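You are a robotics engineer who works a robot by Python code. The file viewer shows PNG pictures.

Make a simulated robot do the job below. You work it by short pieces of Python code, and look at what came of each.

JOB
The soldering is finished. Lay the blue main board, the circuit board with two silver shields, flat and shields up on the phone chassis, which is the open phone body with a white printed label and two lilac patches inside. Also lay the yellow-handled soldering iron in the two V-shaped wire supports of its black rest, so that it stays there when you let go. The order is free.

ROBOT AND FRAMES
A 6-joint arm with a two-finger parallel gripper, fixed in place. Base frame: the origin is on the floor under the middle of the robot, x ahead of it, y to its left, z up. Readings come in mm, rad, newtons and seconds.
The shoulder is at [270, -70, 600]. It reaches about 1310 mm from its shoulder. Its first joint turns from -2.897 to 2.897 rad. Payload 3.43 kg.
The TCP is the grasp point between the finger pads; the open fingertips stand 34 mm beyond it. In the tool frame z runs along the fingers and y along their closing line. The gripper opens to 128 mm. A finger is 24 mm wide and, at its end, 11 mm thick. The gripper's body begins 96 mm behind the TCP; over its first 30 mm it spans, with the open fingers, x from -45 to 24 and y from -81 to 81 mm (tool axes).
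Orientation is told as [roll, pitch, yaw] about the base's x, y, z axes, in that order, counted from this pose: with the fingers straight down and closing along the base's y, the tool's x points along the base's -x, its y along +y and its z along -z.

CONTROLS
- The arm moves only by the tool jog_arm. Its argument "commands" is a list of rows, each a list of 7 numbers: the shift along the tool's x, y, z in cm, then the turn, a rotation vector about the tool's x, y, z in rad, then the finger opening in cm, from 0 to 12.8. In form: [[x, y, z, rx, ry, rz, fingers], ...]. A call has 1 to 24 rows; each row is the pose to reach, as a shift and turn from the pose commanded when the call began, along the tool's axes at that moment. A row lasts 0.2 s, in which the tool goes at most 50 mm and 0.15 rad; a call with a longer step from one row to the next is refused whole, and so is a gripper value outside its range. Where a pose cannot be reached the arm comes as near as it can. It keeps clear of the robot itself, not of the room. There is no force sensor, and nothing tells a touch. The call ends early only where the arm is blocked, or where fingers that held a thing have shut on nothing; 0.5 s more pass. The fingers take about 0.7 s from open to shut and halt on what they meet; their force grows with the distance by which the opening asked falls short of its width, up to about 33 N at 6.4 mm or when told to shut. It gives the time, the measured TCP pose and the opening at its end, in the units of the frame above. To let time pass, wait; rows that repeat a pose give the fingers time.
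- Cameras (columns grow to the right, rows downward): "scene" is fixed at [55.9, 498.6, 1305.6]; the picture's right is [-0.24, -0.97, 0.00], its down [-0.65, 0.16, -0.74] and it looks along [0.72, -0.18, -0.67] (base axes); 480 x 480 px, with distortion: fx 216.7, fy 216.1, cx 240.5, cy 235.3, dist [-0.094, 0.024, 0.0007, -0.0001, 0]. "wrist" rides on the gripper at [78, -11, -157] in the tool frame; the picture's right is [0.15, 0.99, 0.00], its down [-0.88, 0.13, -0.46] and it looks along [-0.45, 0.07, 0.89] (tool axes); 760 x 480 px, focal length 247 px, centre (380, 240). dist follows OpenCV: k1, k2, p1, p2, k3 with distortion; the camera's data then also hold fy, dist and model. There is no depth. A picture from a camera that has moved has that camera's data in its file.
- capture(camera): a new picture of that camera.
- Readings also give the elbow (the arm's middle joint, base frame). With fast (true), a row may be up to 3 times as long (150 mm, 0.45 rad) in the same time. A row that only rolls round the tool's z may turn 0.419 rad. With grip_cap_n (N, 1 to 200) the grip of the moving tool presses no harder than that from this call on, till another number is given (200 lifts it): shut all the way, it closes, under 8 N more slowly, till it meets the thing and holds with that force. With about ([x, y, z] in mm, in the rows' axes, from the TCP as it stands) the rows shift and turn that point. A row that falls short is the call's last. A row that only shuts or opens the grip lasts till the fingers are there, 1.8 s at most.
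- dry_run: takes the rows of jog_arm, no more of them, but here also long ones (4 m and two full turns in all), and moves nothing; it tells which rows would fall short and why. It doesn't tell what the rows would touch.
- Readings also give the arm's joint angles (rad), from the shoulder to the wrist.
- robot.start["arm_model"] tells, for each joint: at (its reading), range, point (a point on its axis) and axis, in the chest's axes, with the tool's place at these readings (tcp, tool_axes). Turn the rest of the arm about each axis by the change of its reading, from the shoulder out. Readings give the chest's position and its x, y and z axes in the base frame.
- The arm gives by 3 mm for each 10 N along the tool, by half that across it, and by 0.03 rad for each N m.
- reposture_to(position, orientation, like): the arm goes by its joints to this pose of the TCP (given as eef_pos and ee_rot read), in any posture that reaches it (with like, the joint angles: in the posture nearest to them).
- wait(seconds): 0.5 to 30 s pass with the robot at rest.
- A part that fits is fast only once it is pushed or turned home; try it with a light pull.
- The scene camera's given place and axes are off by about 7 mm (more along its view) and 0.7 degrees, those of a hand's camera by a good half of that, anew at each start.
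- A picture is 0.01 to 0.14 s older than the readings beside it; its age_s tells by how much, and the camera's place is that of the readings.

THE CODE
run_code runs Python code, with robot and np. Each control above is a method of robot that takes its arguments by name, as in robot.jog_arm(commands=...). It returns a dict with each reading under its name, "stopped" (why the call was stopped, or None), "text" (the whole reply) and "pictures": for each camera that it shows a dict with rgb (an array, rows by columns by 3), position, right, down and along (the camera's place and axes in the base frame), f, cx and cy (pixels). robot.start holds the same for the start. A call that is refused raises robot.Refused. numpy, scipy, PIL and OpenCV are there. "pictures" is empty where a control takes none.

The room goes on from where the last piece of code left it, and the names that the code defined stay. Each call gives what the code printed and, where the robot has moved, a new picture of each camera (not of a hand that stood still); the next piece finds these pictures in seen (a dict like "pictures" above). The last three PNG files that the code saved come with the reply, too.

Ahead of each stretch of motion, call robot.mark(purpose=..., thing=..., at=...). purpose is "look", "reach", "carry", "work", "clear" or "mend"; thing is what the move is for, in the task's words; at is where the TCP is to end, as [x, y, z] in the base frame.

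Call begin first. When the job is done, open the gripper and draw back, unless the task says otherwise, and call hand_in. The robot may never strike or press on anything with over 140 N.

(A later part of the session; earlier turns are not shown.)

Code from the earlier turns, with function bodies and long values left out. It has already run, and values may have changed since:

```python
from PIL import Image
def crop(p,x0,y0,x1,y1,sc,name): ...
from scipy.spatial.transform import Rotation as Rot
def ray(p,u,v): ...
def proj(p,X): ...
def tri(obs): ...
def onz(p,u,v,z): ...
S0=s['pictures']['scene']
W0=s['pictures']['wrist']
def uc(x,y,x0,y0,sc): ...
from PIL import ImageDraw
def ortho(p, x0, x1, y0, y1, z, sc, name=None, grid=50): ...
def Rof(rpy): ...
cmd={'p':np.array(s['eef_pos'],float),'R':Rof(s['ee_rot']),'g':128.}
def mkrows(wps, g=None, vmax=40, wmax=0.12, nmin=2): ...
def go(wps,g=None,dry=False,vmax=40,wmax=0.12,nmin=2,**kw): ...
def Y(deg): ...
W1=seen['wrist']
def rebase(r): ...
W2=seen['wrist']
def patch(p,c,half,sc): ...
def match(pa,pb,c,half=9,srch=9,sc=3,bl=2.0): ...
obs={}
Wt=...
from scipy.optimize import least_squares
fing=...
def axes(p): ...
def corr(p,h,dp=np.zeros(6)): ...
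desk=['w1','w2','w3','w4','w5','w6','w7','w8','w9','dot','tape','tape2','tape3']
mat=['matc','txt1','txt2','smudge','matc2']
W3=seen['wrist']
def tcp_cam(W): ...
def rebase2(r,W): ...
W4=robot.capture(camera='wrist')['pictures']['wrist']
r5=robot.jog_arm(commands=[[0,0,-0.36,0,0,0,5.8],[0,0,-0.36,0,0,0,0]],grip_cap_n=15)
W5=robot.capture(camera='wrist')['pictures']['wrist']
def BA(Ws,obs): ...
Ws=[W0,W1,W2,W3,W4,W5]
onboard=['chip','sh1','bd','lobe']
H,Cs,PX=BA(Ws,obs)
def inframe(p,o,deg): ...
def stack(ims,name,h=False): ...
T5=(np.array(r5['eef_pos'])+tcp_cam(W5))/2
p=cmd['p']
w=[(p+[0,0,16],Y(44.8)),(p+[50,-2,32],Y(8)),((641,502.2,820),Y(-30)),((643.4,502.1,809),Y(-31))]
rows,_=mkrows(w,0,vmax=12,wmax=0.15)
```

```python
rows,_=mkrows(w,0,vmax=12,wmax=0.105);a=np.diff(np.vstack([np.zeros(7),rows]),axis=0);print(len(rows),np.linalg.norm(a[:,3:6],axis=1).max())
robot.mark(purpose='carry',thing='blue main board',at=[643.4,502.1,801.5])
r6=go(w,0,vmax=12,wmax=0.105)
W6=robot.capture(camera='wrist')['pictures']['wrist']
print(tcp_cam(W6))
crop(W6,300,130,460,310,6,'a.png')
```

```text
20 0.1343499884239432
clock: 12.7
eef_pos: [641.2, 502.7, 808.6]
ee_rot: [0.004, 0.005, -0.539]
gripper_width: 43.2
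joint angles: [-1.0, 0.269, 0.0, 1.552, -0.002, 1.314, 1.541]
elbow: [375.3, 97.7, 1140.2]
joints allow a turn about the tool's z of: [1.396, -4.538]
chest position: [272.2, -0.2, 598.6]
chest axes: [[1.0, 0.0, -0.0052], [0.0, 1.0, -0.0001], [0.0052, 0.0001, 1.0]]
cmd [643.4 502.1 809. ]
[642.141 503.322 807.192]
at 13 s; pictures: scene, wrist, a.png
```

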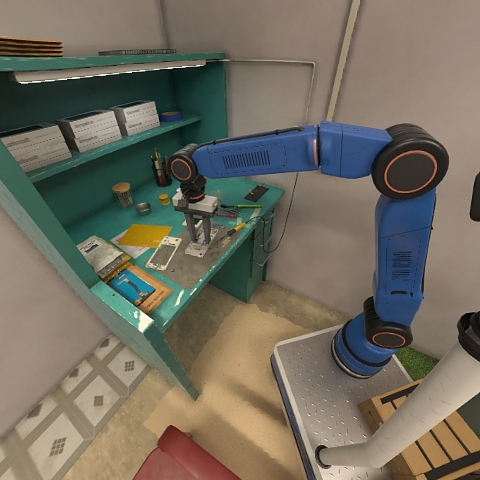

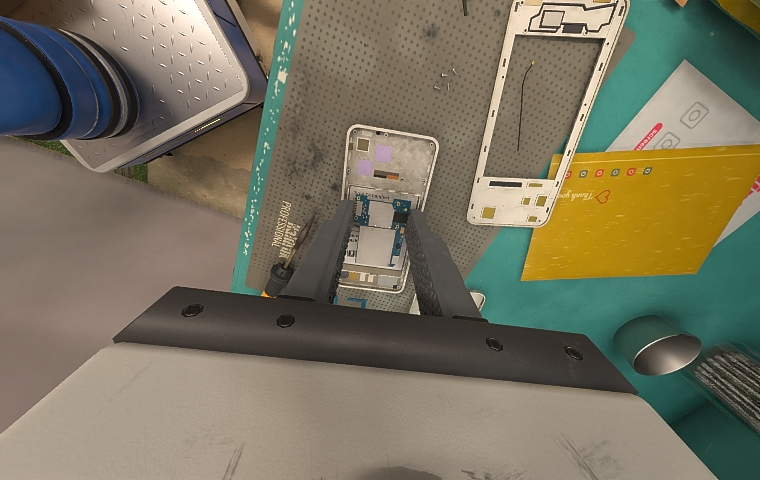

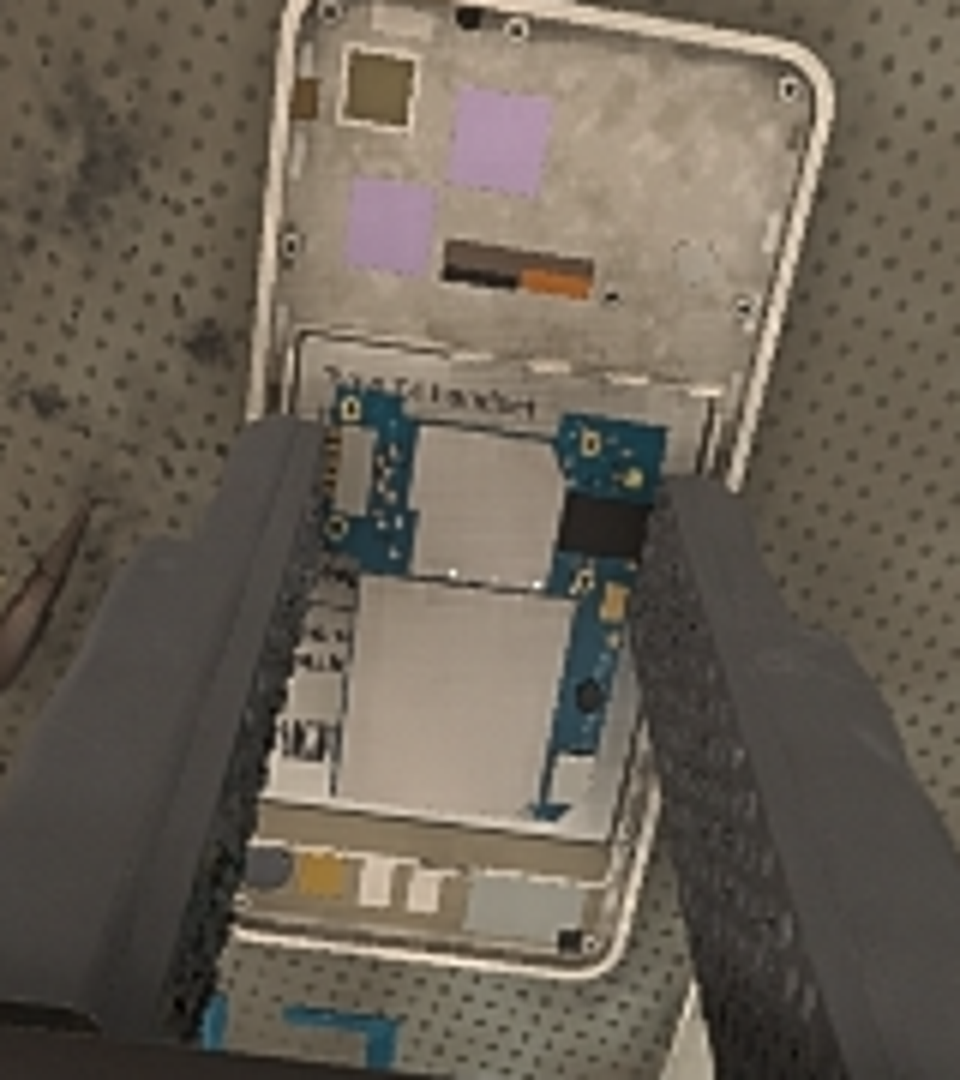

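```python
Ws.append(W6)
C6=corr(W6,H)
# extra features from view 1
for k,c in {'fr1':(678,589,765),'fr2':(685,631,765),'scr':(570,578,762),'lil2':(600,507,762.6),'org':(612,523,763),'rimA':(604,566,766.7),'rimB':(571,511,766.7),'rimC':(726,493,766.7)}.items():
    c=np.array(c,float);o={1:proj(Cs[1],c)[0]};PX[k]=c
    for i in (0,2,3):
        q,m=match(Cs[1],Cs[i],c,half=7,srch=4)
        if m>0.88: o[i]=proj(Cs[i],q)[0]
    obs[k]=o
for k in list(obs):
    if k in onboard: continue
    i=2 if 2 in obs[k] else 1
    c=onz(Cs[i],*obs[k][i],PX[k][2])
    q,m=match(Cs[i],C6,c,srch=4,half=7)
    if m>0.85: obs[k][6]=proj(C6,q)[0];print(k,q-c,m)
    if len(obs[k])<2: del obs[k]
H,Cs,PX=BA(Ws,obs)
for k in PX:
    if k[:3] in('rim','lil','org'): print(k,PX[k],list(obs[k]))
def tcp_true(C):
    Ct=corr(Wt,H);R=axes(C)@np.linalg.inv(axes(Ct));return C['position']-R@Ct['position'],R
T6,R6=tcp_true(Cs[6]);print(T6,tcp_true(Cs[5])[0],tcp_true(Cs[4])[0])
stack([ortho(inframe(Cs[6],(646,501),-31),-85,85,-45,45,z,6,None,10) for z in (763,T6[2]-34)],'a.png')
```

```text
w2 [0.114 0.954 0.   ] 0.97895515
w3 [0.078 1.021 0.   ] 0.9448853
txt1 [-0.424  1.194  0.   ] 0.9525261
txt2 [-0.583  1.186  0.   ] 0.9476051
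smudge [-0.337  1.085  0.   ] 0.9835342
w8 [-0.308  1.313  0.   ] 0.9591192
lil1 [ 2.17  -0.834  0.   ] 0.93799967
cam [ 2.598 -0.576  0.   ] 0.96381766
matc2 [-0.345  1.824  0.   ] 0.9853877
gold [ 1.707 -1.293  0.   ] 0.9207192
fr1 [-0.053  1.333  0.   ] 0.9651415
fr2 [-0.094  0.974  0.   ] 0.94870955
org [ 2.646 -0.708  0.   ] 0.9668058
rimA [ 2.81  -0.629  0.   ] 0.8738885
rimC [ 1.796 -1.405  0.   ] 0.86962384
98.77897512332196 [ -0.512   0.378   2.288  -0.005   0.001  -0.007 759.848 761.076  11.339
   0.705] [0.363 0.44  0.57  0.002 0.002 0.002 0.405 0.294 0.287 0.247]
lil1 [594.26  524.574 763.388] [1, 0, 2, 3, 4, 6]
org [612.994 522.576 763.756] [1, 0, 6]
rimA [605.388 565.564 766.208] [1, 2, 6]
rimB [571.607 511.301 765.88 ] [1, 0, 2, 3]
rimC [726.148 492.304 768.652] [1, 0, 6]
[641.949 503.332 807.93 ] [534.917 507.488 795.136] [536.374 505.154 795.028]
at 13 s; pictures: a.png
```

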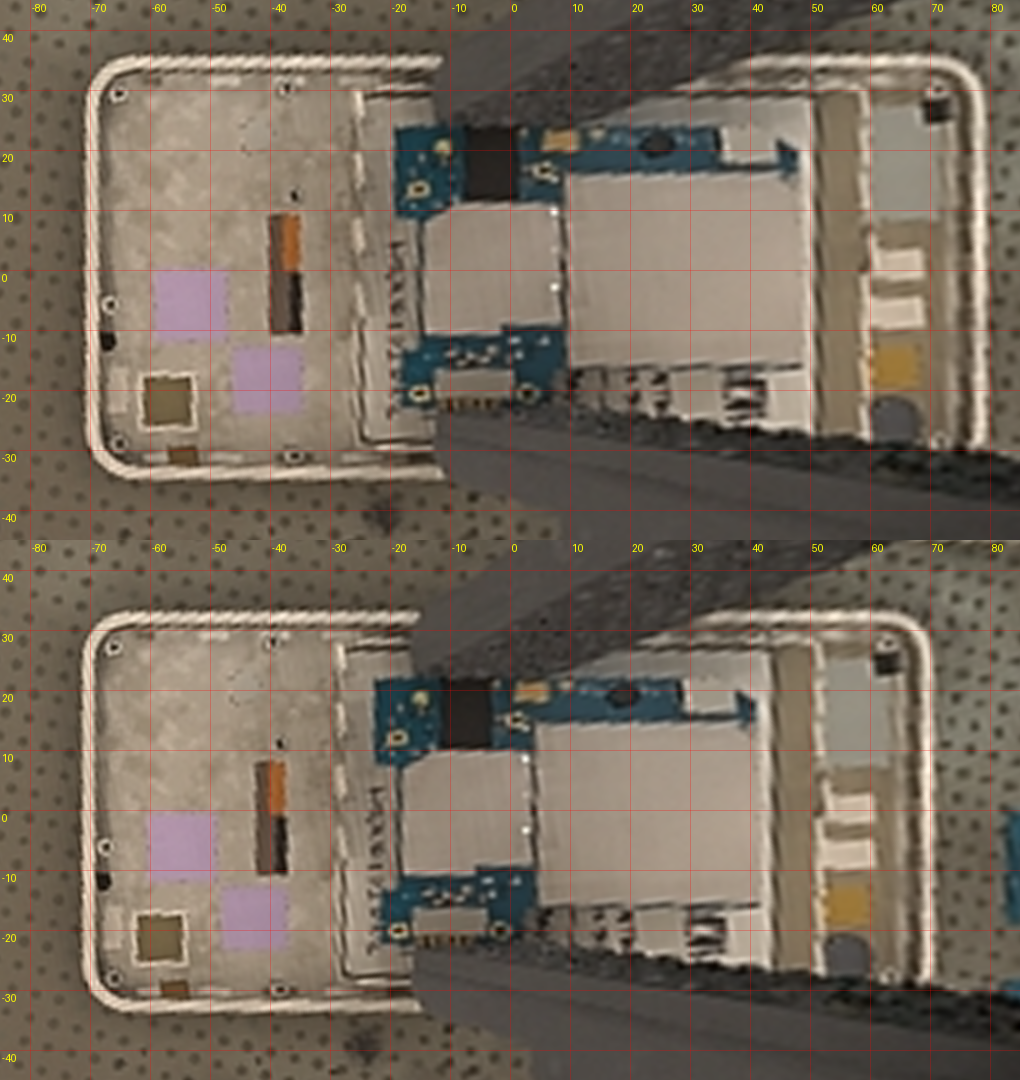

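```python
for k in ['lil1','cam','gold','org','rimA','rimC']: obs[k].pop(6,None)
H,Cs,PX=BA(Ws,obs)
T6,R6=tcp_true(Cs[6]);print(T6)
cmd['p']=T6;cmd['R']=Rof(r6['ee_rot'])
t=T6-R6[:,0]*4+R6[:,1]*0.8;t[2]=800.4
robot.mark(purpose='carry',thing='blue main board',at=t.tolist())
r7=go([(t,cmd['R'])],0,vmax=4)
W7=robot.capture(camera='wrist')['pictures']['wrist']
print(tcp_cam(W7))
crop(W7,300,130,460,310,6,'a.png')
```

```text
26.93826833981803 [ -0.72    0.714   2.6    -0.004   0.002  -0.006 759.607 761.036  11.261
   0.638] [0.342 0.413 0.55  0.002 0.001 0.002 0.401 0.302 0.28  0.238]
[642.202 502.979 807.613]
clock: 13.6
eef_pos: [646.1, 499.9, 800.4]
ee_rot: [0.002, 0.005, -0.539]
gripper_width: 43.2
joint angles: [-0.993, 0.272, 0.0, 1.562, 0.0, 1.3, 1.532]
elbow: [380.3, 94.4, 1139.5]
joints allow a turn about the tool's z of: [1.396, -4.538]
chest position: [272.2, -0.1, 598.6]
chest axes: [[1.0, 0.0, -0.0052], [0.0, 1.0, -0.0001], [0.0052, 0.0001, 1.0]]
cmd [646.044 501.607 800.4  ]
[645.43  500.851 800.706]
at 14 s; pictures: scene, wrist, a.png
```

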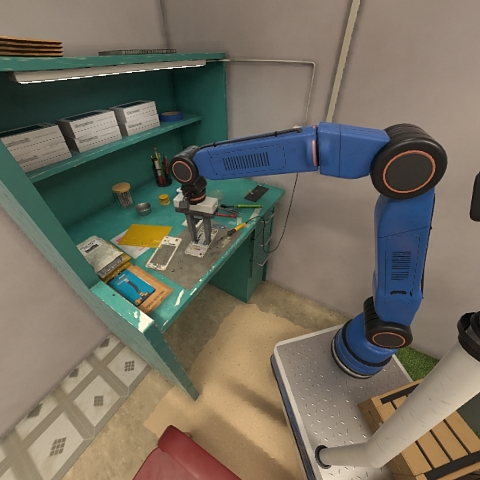

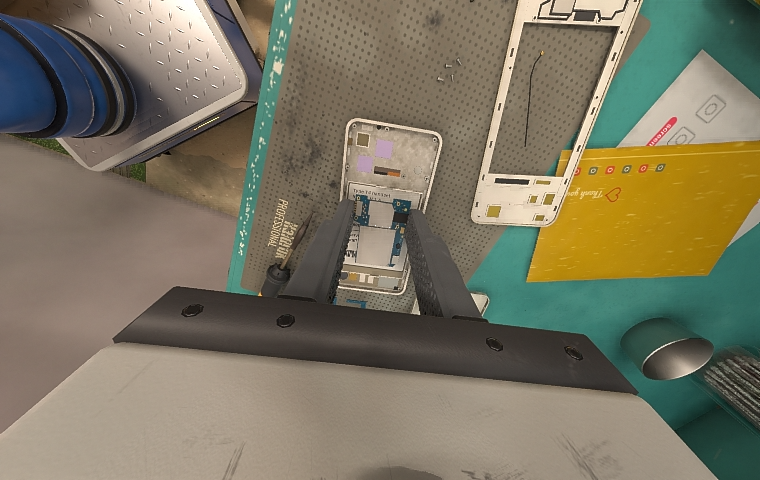

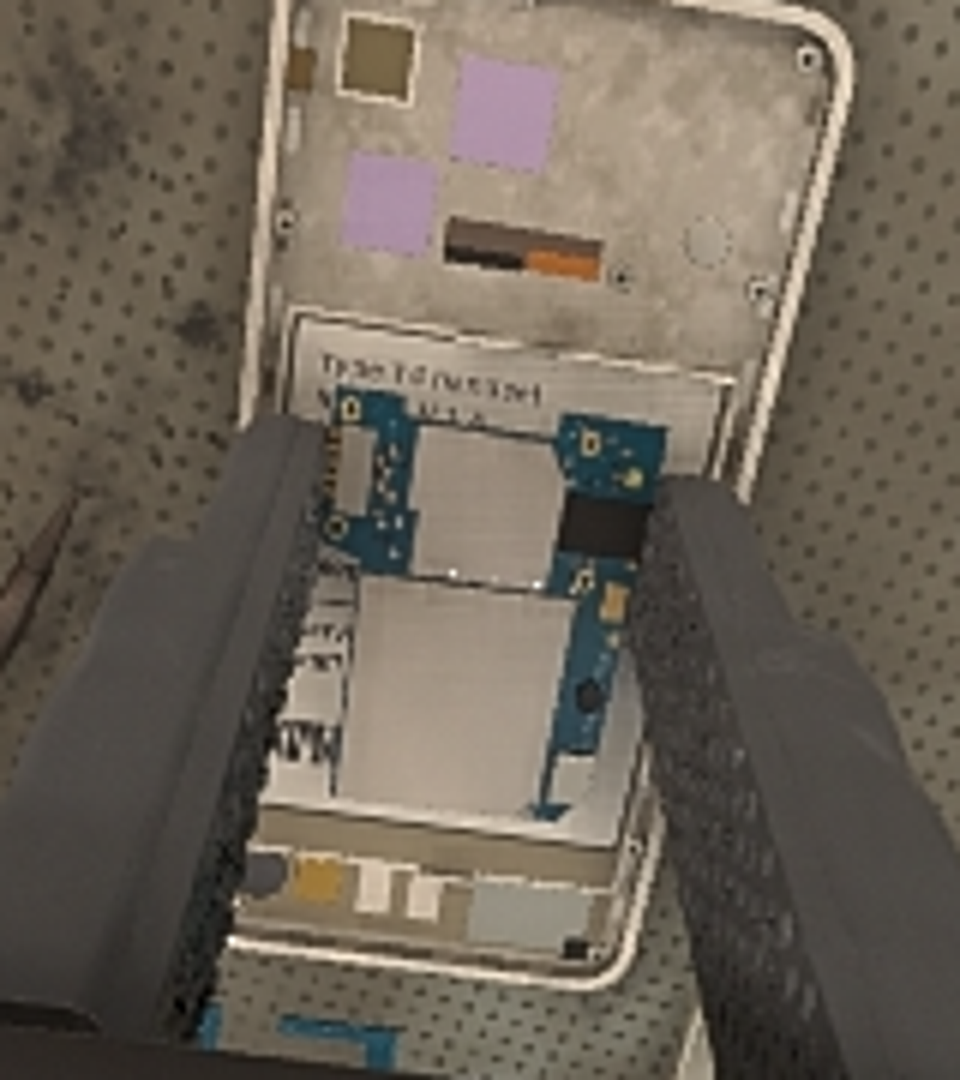

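```python
robot.mark(purpose='clear',thing='blue main board',at=r7['eef_pos'])
r8=robot.jog_arm(commands=[[0,0,0,0,0,0,5.0]]);print(r8['text'])
W8=robot.capture(camera='wrist')['pictures']['wrist']
crop(W8,300,130,460,310,6,'a.png')
stack([ortho(inframe(Cs[i],(675,365),-57),-115,115,-25,25,771,5,None,10) for i in (0,1,2,5,6)],'b.png')
```

```text
clock: 15.2
eef_pos: [646.1, 503.2, 801.0]
ee_rot: [0.001, -0.001, -0.54]
gripper_width: 49.8
joint angles: [-0.997, 0.274, 0.0, 1.56, -0.007, 1.302, 1.538]
elbow: [380.3, 94.4, 1139.5]
joints allow a turn about the tool's z of: [1.396, -4.538]
chest position: [272.2, -0.1, 598.6]
chest axes: [[1.0, 0.0, -0.0052], [0.0, 1.0, -0.0001], [0.0052, 0.0001, 1.0]]
at 15 s; pictures: scene, wrist, a.png, b.png
```

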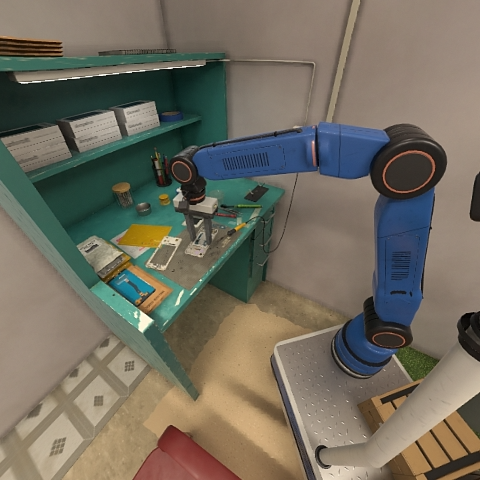

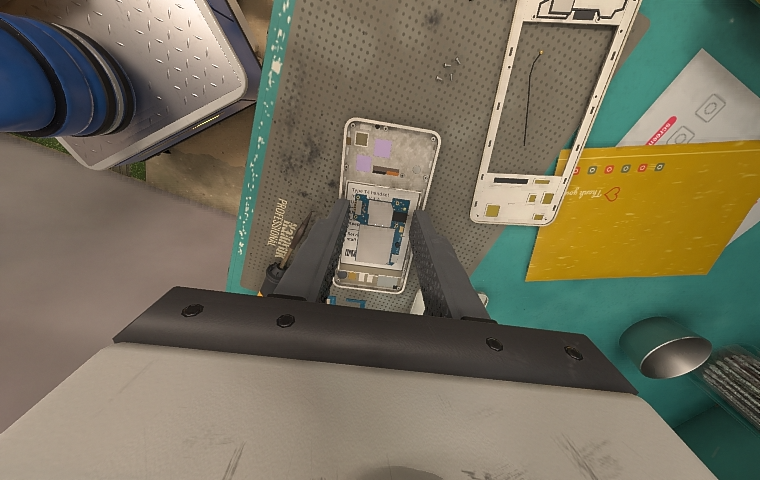

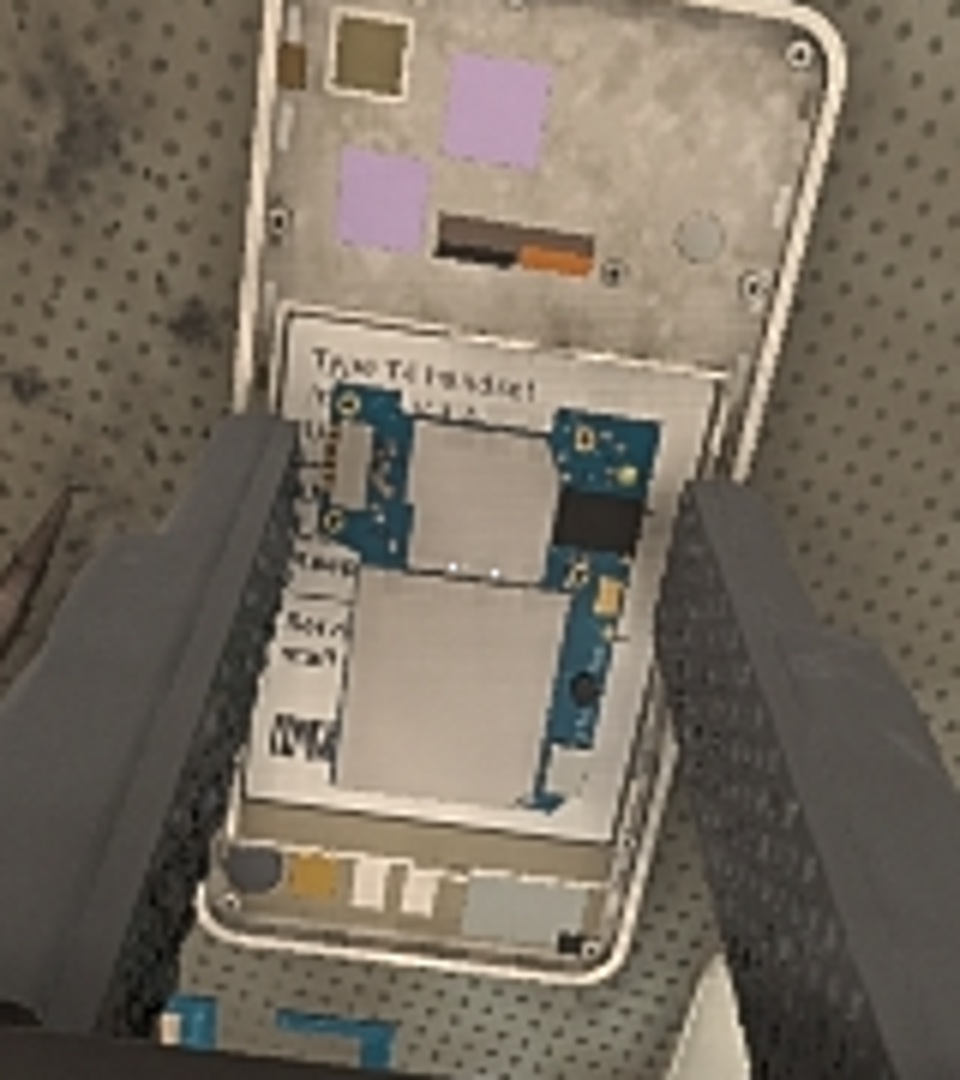

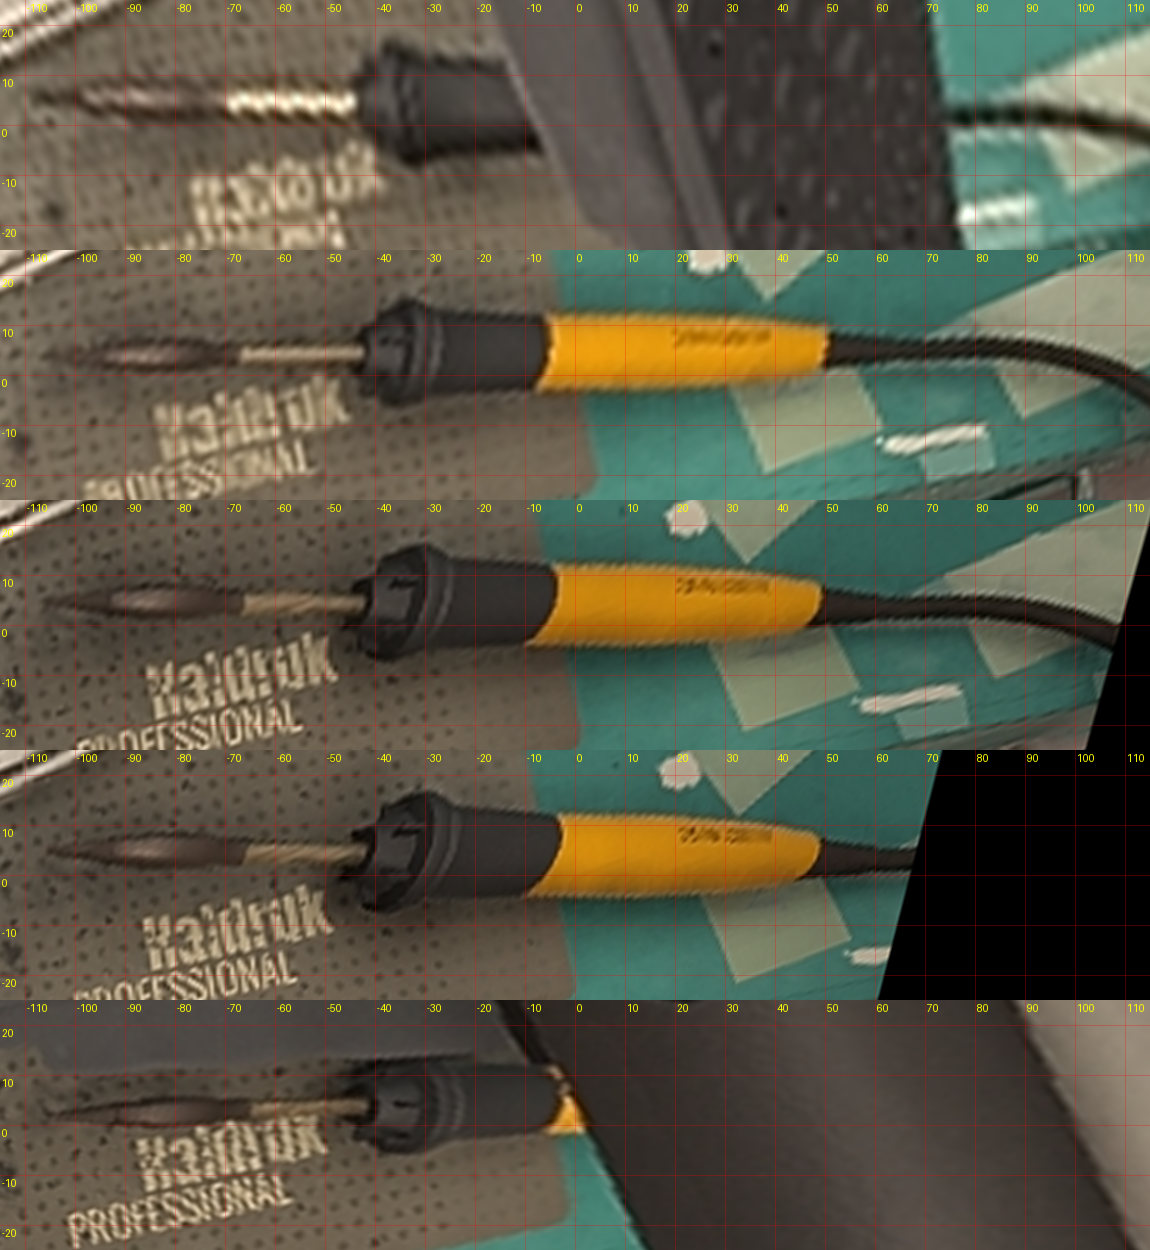

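```python
# average several scene pictures against grain
acc=[robot.capture(camera='scene')['pictures']['scene']['rgb'].astype(float) for _ in range(6)]
SA=dict(S0);SA['rgb']=np.mean(acc,0).round().astype('u1')
pts=[(PX[k]) for k in ['w1','w4','w5','w6','txt1','txt2','lil1','cam','chip','sh1','sub','gold','tape','tape2','fr1','fr2','env','matc']]+[np.array(c) for c in [(800,225,759.7),(745,275,759.7),(855,238,762),(893,275,762),(760,605,761)]]
X3=[];U=[]
for c in pts:
    q,m=match(Cs[1],S0,c,half=16,srch=14,sc=2,bl=5)
    if m>0.8: X3.append(c);U.append(proj(S0,q)[0]);print(c,q-c,m)
X3=np.array(X3);U=np.array(U)
sol=least_squares(lambda h:np.concatenate([h[:3]/7,h[3:]/0.012,((proj(corr(S0,h),X3)-U)/0.3).ravel()]),np.zeros(6),loss='soft_l1',x_scale='jac');HS=sol.x;print(HS,sol.cost)
SC=corr(SA,HS)
crop(SA,240,178,275,208,30,'a.png')
crop(W1,0,130,100,215,10,'b.png')
stack([ortho(inframe(p,(920,205),-45),-80,130,-60,70,763,4,None,10) for p in (SC,Cs[1])],'c.png')
```

```text
[481.433 523.893 759.608] [-5.805  1.598  0.   ] 0.9474466
[442.385 552.513 759.63 ] [-6.624  1.922  0.   ] 0.9692884
[454.113 583.499 759.619] [-6.657  2.466  0.   ] 0.98929024
[416.331 596.194 759.628] [-6.931  2.493  0.   ] 0.98730296
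[607.868 427.169 761.06 ] [-3.568  0.857  0.   ] 0.96057045
[632.82  407.535 761.105] [-2.337 -0.399  0.   ] 0.9240886
[594.359 525.212 762.6  ] [-2.941  1.999  0.   ] 0.88196933
[583.035 513.708 763.38 ] [-3.801  1.033  0.   ] 0.9246525
[520.992 516.139 763.021] [-5.099  1.441  0.   ] 0.9807499
[545.529 505.327 763.907] [-4.942  0.622  0.   ] 0.9695265
[711.972 414.869 761.51 ] [-0.937 -1.095  0.   ] 0.8202555
[756.531 328.522 759.584] [ 0.03  -1.643  0.   ] 0.96748537
[734.316 388.05  759.594] [-1.42  -1.398  0.   ] 0.95584524
[678.822 590.388 763.766] [-1.38   2.723  0.   ] 0.9694364
[684.991 631.71  765.054] [-1.685  3.656  0.   ] 0.92515457
[461.441 604.768 762.803] [-4.786  2.297  0.   ] 0.863827
[453.506 558.094 761.011] [-6.7  1.3  0. ] 0.9719468
[800.  225.  759.7] [ 3.877 -4.171  0.   ] 0.88916874
[745.  275.  759.7] [ 2.946 -6.716  0.   ] 0.978784
[855 238 762] [ 6.047 -6.011  0.   ] 0.95688885
[893 275 762] [ 5.661 -7.34   0.   ] 0.95837396
[ 0.643 -6.033 15.645 -0.007 -0.003  0.001] 8.906470518621035
at 15 s; pictures: a.png, b.png, c.png
```

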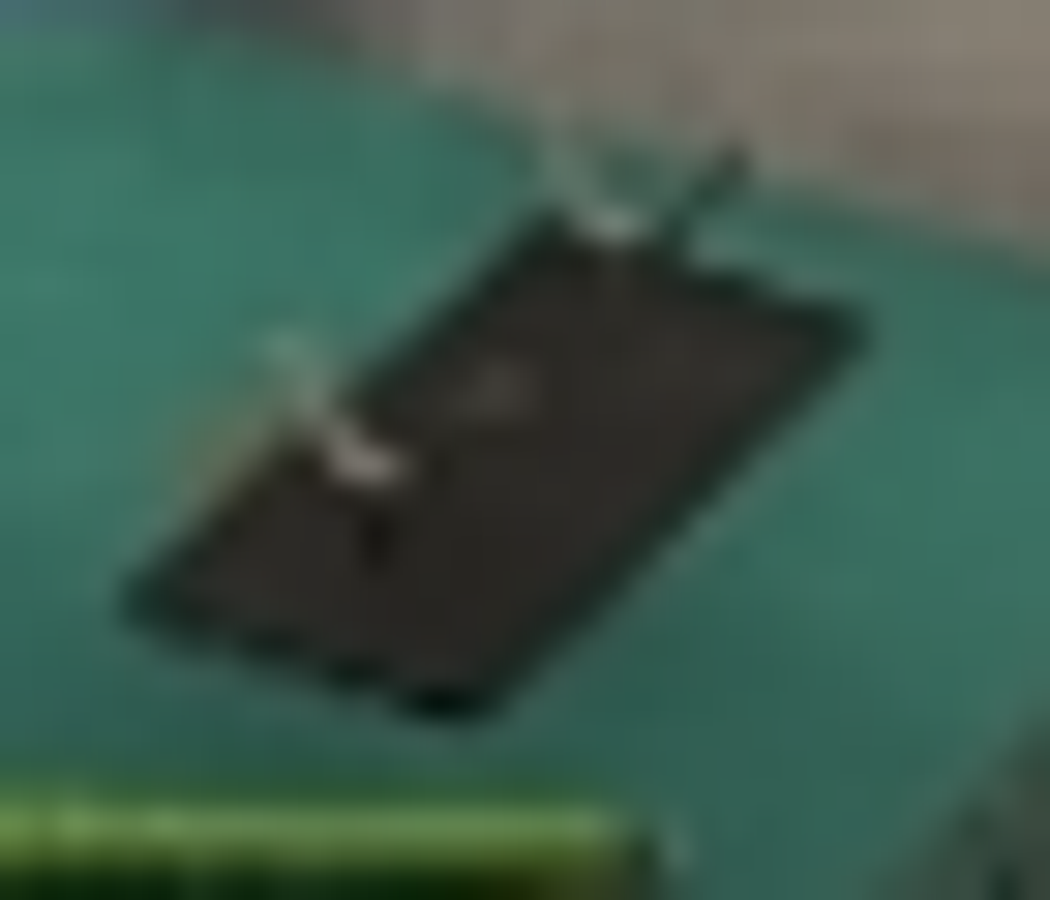

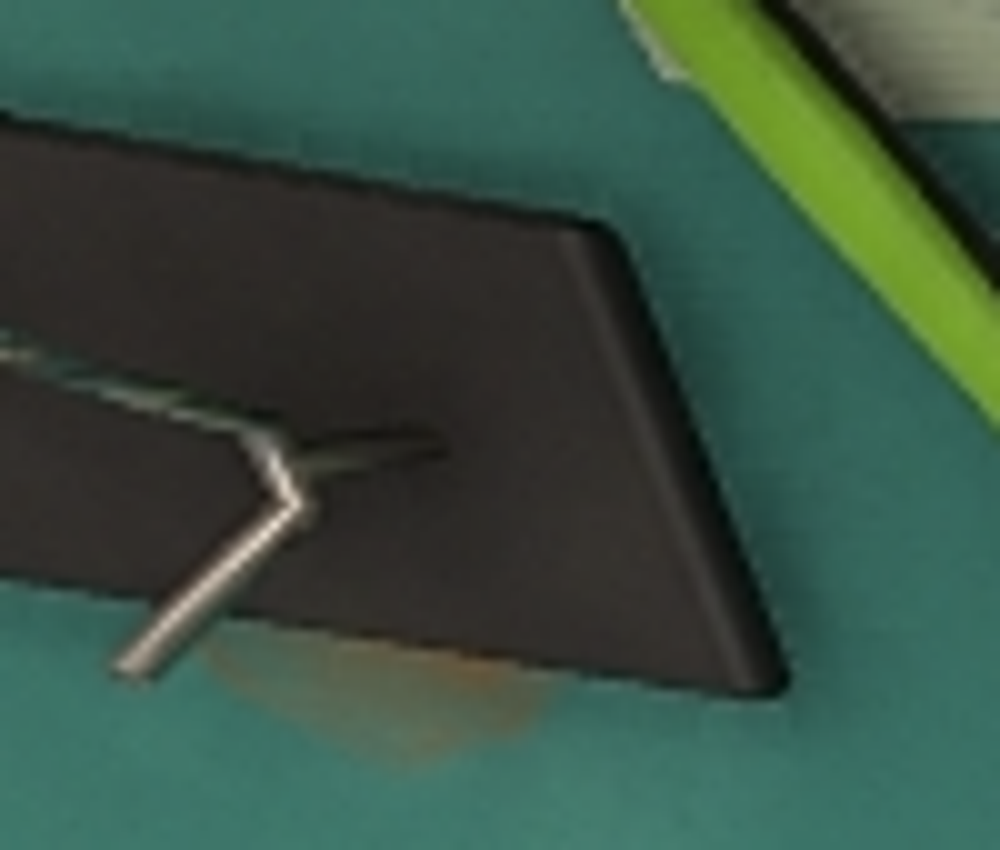

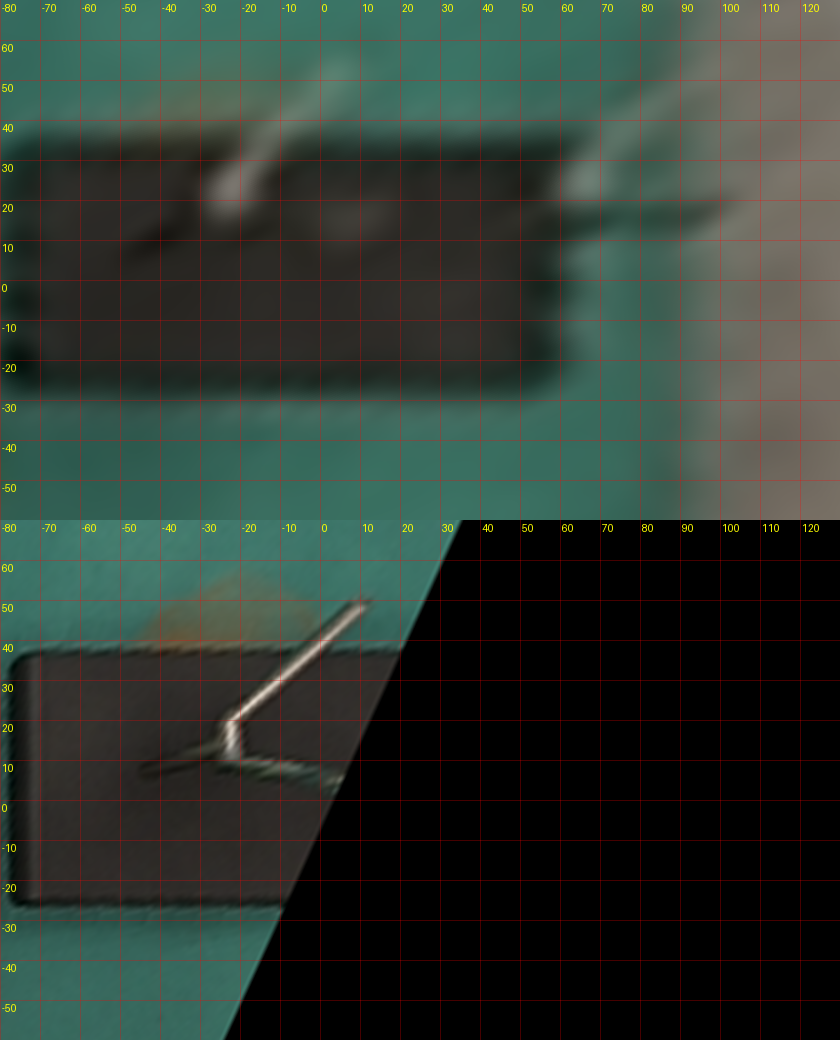

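```python
Rr=Rot.from_euler('z',-45,degrees=True).as_matrix();Or=np.array([920,205,0.])
def torest(X): return (np.array(X)-Or)@Rr
def fromrest(x): return Rr@np.array(x,float)+Or
for C,uvs in ((Cs[0],[(190,0),(258,82),(310,148),(360,208)]),(Cs[1],[(222,5),(230,95)])):
    for uv in uvs: print('wall foot',torest(onz(C,*uv,0)))
print('desk corner',torest(onz(SC,285,190,759.6)),'hutch',torest(onz(SC,229,173,759.6)),'edge',torest(onz(Cs[1],0,83,759.6)))
o,d=ray(SC,302,150);o=torest(o);d=d@Rr
for x in (80,100,120): print('plug',o+d*(x-o[0])/d[0])
print('brush end',torest(onz(Cs[1],62,119,766)),'brush head',torest(onz(Cs[1],168,243,766)))
print('shoulder',torest([270,-70,600]))
crop(SA,225,125,335,275,7,'a.png')
crop(W1,0,0,260,170,4,'b.png')
crop(W0,320,190,490,330,6,'c.png')
```

```text
wall foot [  102.178 -1070.853     0.   ]
wall foot [  97.891 -761.853   -0.   ]
wall foot [ 103.42  -455.886    0.   ]
wall foot [  98.67  -101.058    0.   ]
wall foot [ 112.71  -355.542    0.   ]
wall foot [109.449 -93.755   0.   ]
desk corner [ 92.003 -99.435 759.6  ] hutch [102.419 233.995 759.6  ] edge [-35.558 -92.912 759.6  ]
plug [  80.    -151.336  971.866]
plug [ 100.    -145.81   964.458]
plug [ 120.    -140.285  957.05 ]
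brush end [-96.739 -67.681 766.   ] brush head [-185.109   82.532  766.   ]
shoulder [-265.165 -654.074  600.   ]
at 15 s; pictures: a.png, b.png, c.png
```

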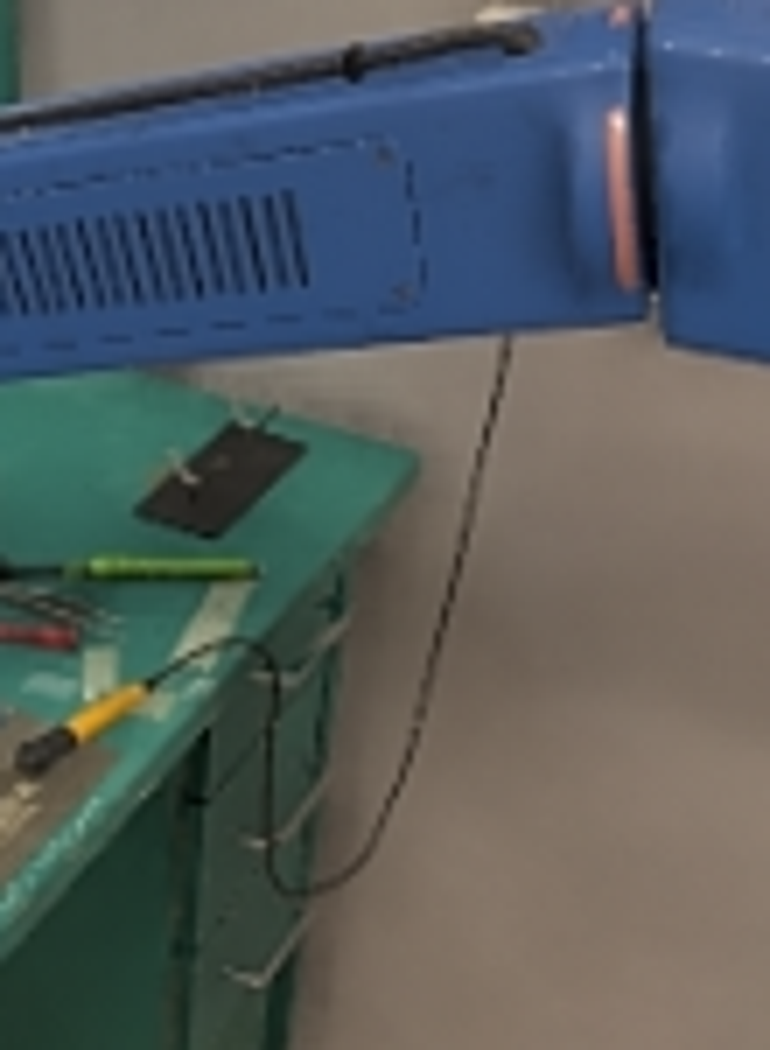

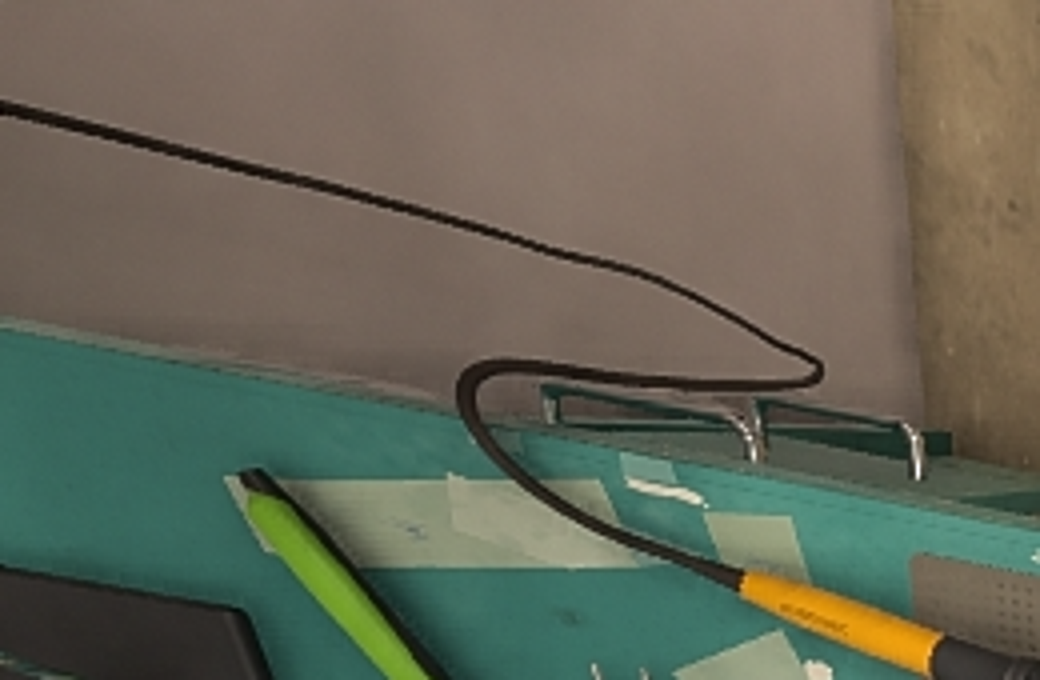

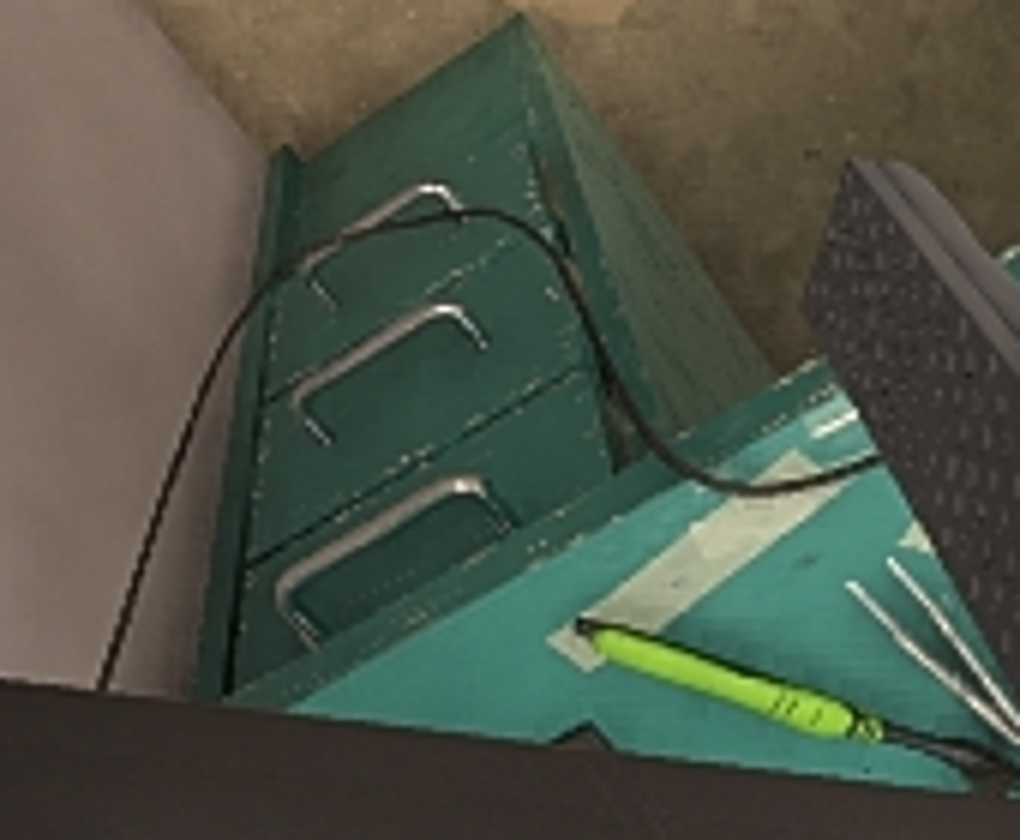

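```python
def triF(o,deg,z,items):
    ob=[]
    for C,xy in items:
        q=inframe(C,o,deg);ob.append((q,*proj(q,np.array([*xy,z],float))[0]))
    return tri(ob)
print(triF((675,365),-57,771,[(Cs[0],(-109,5.8)),(Cs[1],(-107,3.7)),(Cs[2],(-107,4.4)),(Cs[5],(-106,5)),(Cs[6],(-106,1.8))]))
print(triF((675,365),-57,771,[(Cs[0],(-69.5,4.8)),(Cs[1],(-67,4)),(Cs[2],(-66.5,4.4)),(Cs[5],(-66,4.6)),(Cs[6],(-65,3))]))
print(triF((675,365),-57,771,[(Cs[1],(50,5.5)),(Cs[2],(48.5,4)),(Cs[5],(48,3.5))]))
Ri=Rot.from_euler('z',-57,degrees=True).as_matrix()
G=Ri@np.array([2,5,0])+[675,365,798];print(G)
rebase2(r8,W8);cmd['g']=50.
p=cmd['p']
robot.mark(purpose='reach',thing='yellow-handled soldering iron',at=G.tolist())
w=[(p+[0,0,22],Y(-31)),((p+G)/2+[0,0,55],Y(-45)),(G+[0,0,32],Y(-56)),(G,Y(-56))]
r9=go(w,44,vmax=22,wmax=0.1)
W9=robot.capture(camera='wrist')['pictures']['wrist']
print(tcp_cam(W9))
C9=corr(W9,H)
T9=(np.array(r9['eef_pos'])+tcp_cam(W9))/2
ortho(inframe(C9,T9,-56),-120,80,-40,40,770,5,'a.png',10)
```

```text
(array([-107.485,    2.42 ,  774.562]), [np.float64(0.7), np.float64(0.1), np.float64(0.6), np.float64(0.3), np.float64(0.6)])
(array([-67.847,   2.648, 774.241]), [np.float64(0.4), np.float64(0.1), np.float64(0.3), np.float64(0.1), np.float64(0.7)])
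(array([ 52.901,   6.627, 766.751]), [np.float64(0.6), np.float64(0.1), np.float64(0.5)])
[680.283 366.046 798.   ]
clock: 18.1
eef_pos: [680.9, 365.8, 795.9]
ee_rot: [0.0, 0.003, -0.983]
gripper_width: 43.7
joint angles: [-0.819, 0.129, 0.0, 1.765, 0.0, 1.243, 1.799]
elbow: [349.8, 15.1, 1162.7]
joints allow a turn about the tool's z of: [1.222, -4.712]
chest position: [272.1, -0.4, 598.6]
chest axes: [[1.0, -0.0001, -0.0051], [0.0001, 1.0, 0.0002], [0.0051, -0.0002, 1.0]]
cmd [680.283 366.046 798.   ]
[680.324 365.434 795.107]
at 18 s; pictures: scene, wrist, a.png
```

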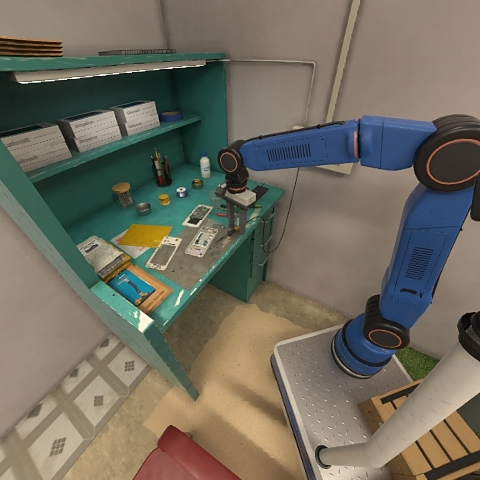

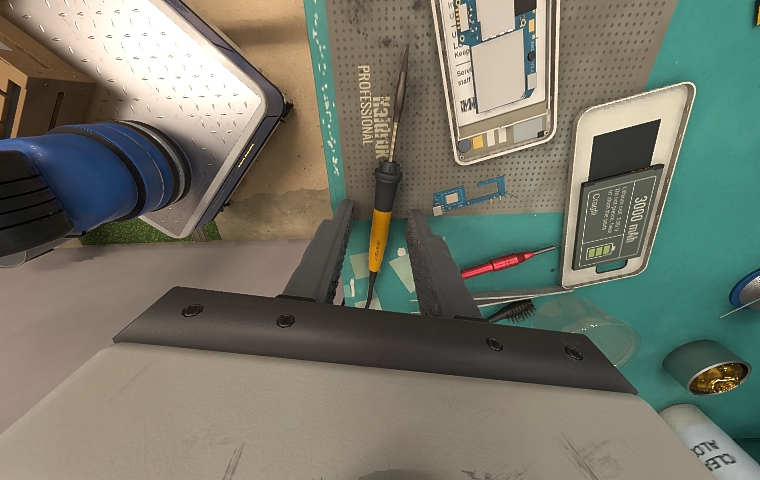

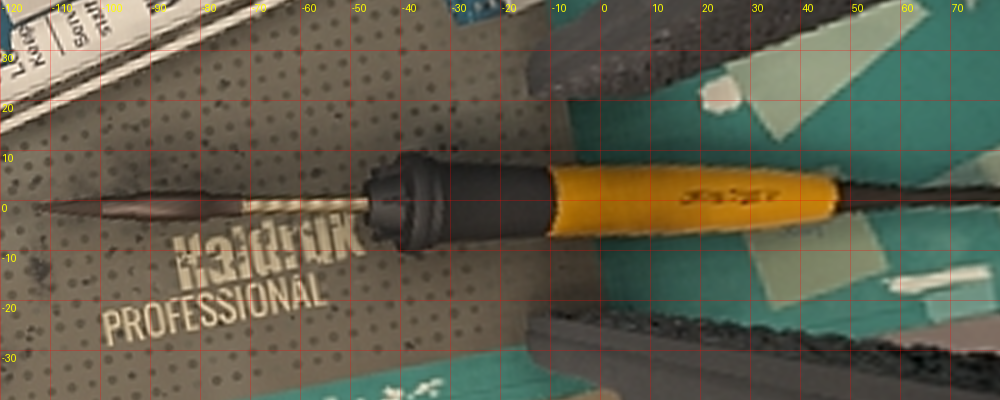

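```python
robot.mark(purpose='reach',thing='yellow-handled soldering iron',at=(T9+[0,0,1]).tolist())
r10=robot.jog_arm(commands=[[0,0,-0.1,0,0,0,0]],grip_cap_n=25);print(r10['text'])
W10=robot.capture(camera='wrist')['pictures']['wrist']
print(tcp_cam(W10))
C10=corr(W10,H)
T10=(np.array(r10['eef_pos'])+tcp_cam(W10))/2
ortho(inframe(C10,T10,-56),-120,80,-40,40,770,5,'a.png',10)
# preview where the rest would be seen from points on the carry path
def camat(T,R):
    q=corr(Wt,H);q=dict(q);q['position']=T+R@q['position']
    for k in('right','down','along'): q[k]=R@q[k]
    return q
im=Image.fromarray(W10['rgb']);d=ImageDraw.Draw(im)
for col,(tp,yaw) in zip(['red','yellow','cyan'],[((-70,-55,880),-56),((-40,-55,880),-52),((-60,-70,900),-56)]):
    q=camat(fromrest(tp),Y(yaw))
    for x in(-52,28):
        uv=proj(q,np.array([fromrest([x,y,z]) for y,z in[(-17,805),(-1,784),(9,784),(25,805)]]));d.line([tuple(u) for u in uv],fill=col)
im.resize((1520,960)).save('b.png')
```

```text
clock: 20.6
eef_pos: [680.2, 364.3, 797.0]
ee_rot: [0.0, 0.006, -0.979]
gripper_width: 13.2
joint angles: [-0.82, 0.127, 0.0, 1.766, 0.0, 1.243, 1.799]
elbow: [350.4, 14.6, 1161.4]
joints allow a turn about the tool's z of: [1.222, -4.712]
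chest position: [272.2, -0.4, 598.6]
chest axes: [[1.0, 0.0, -0.0051], [0.0, 1.0, 0.0003], [0.0051, -0.0003, 1.0]]
[678.461 364.735 795.904]
at 21 s; pictures: scene, wrist, a.png, b.png
```

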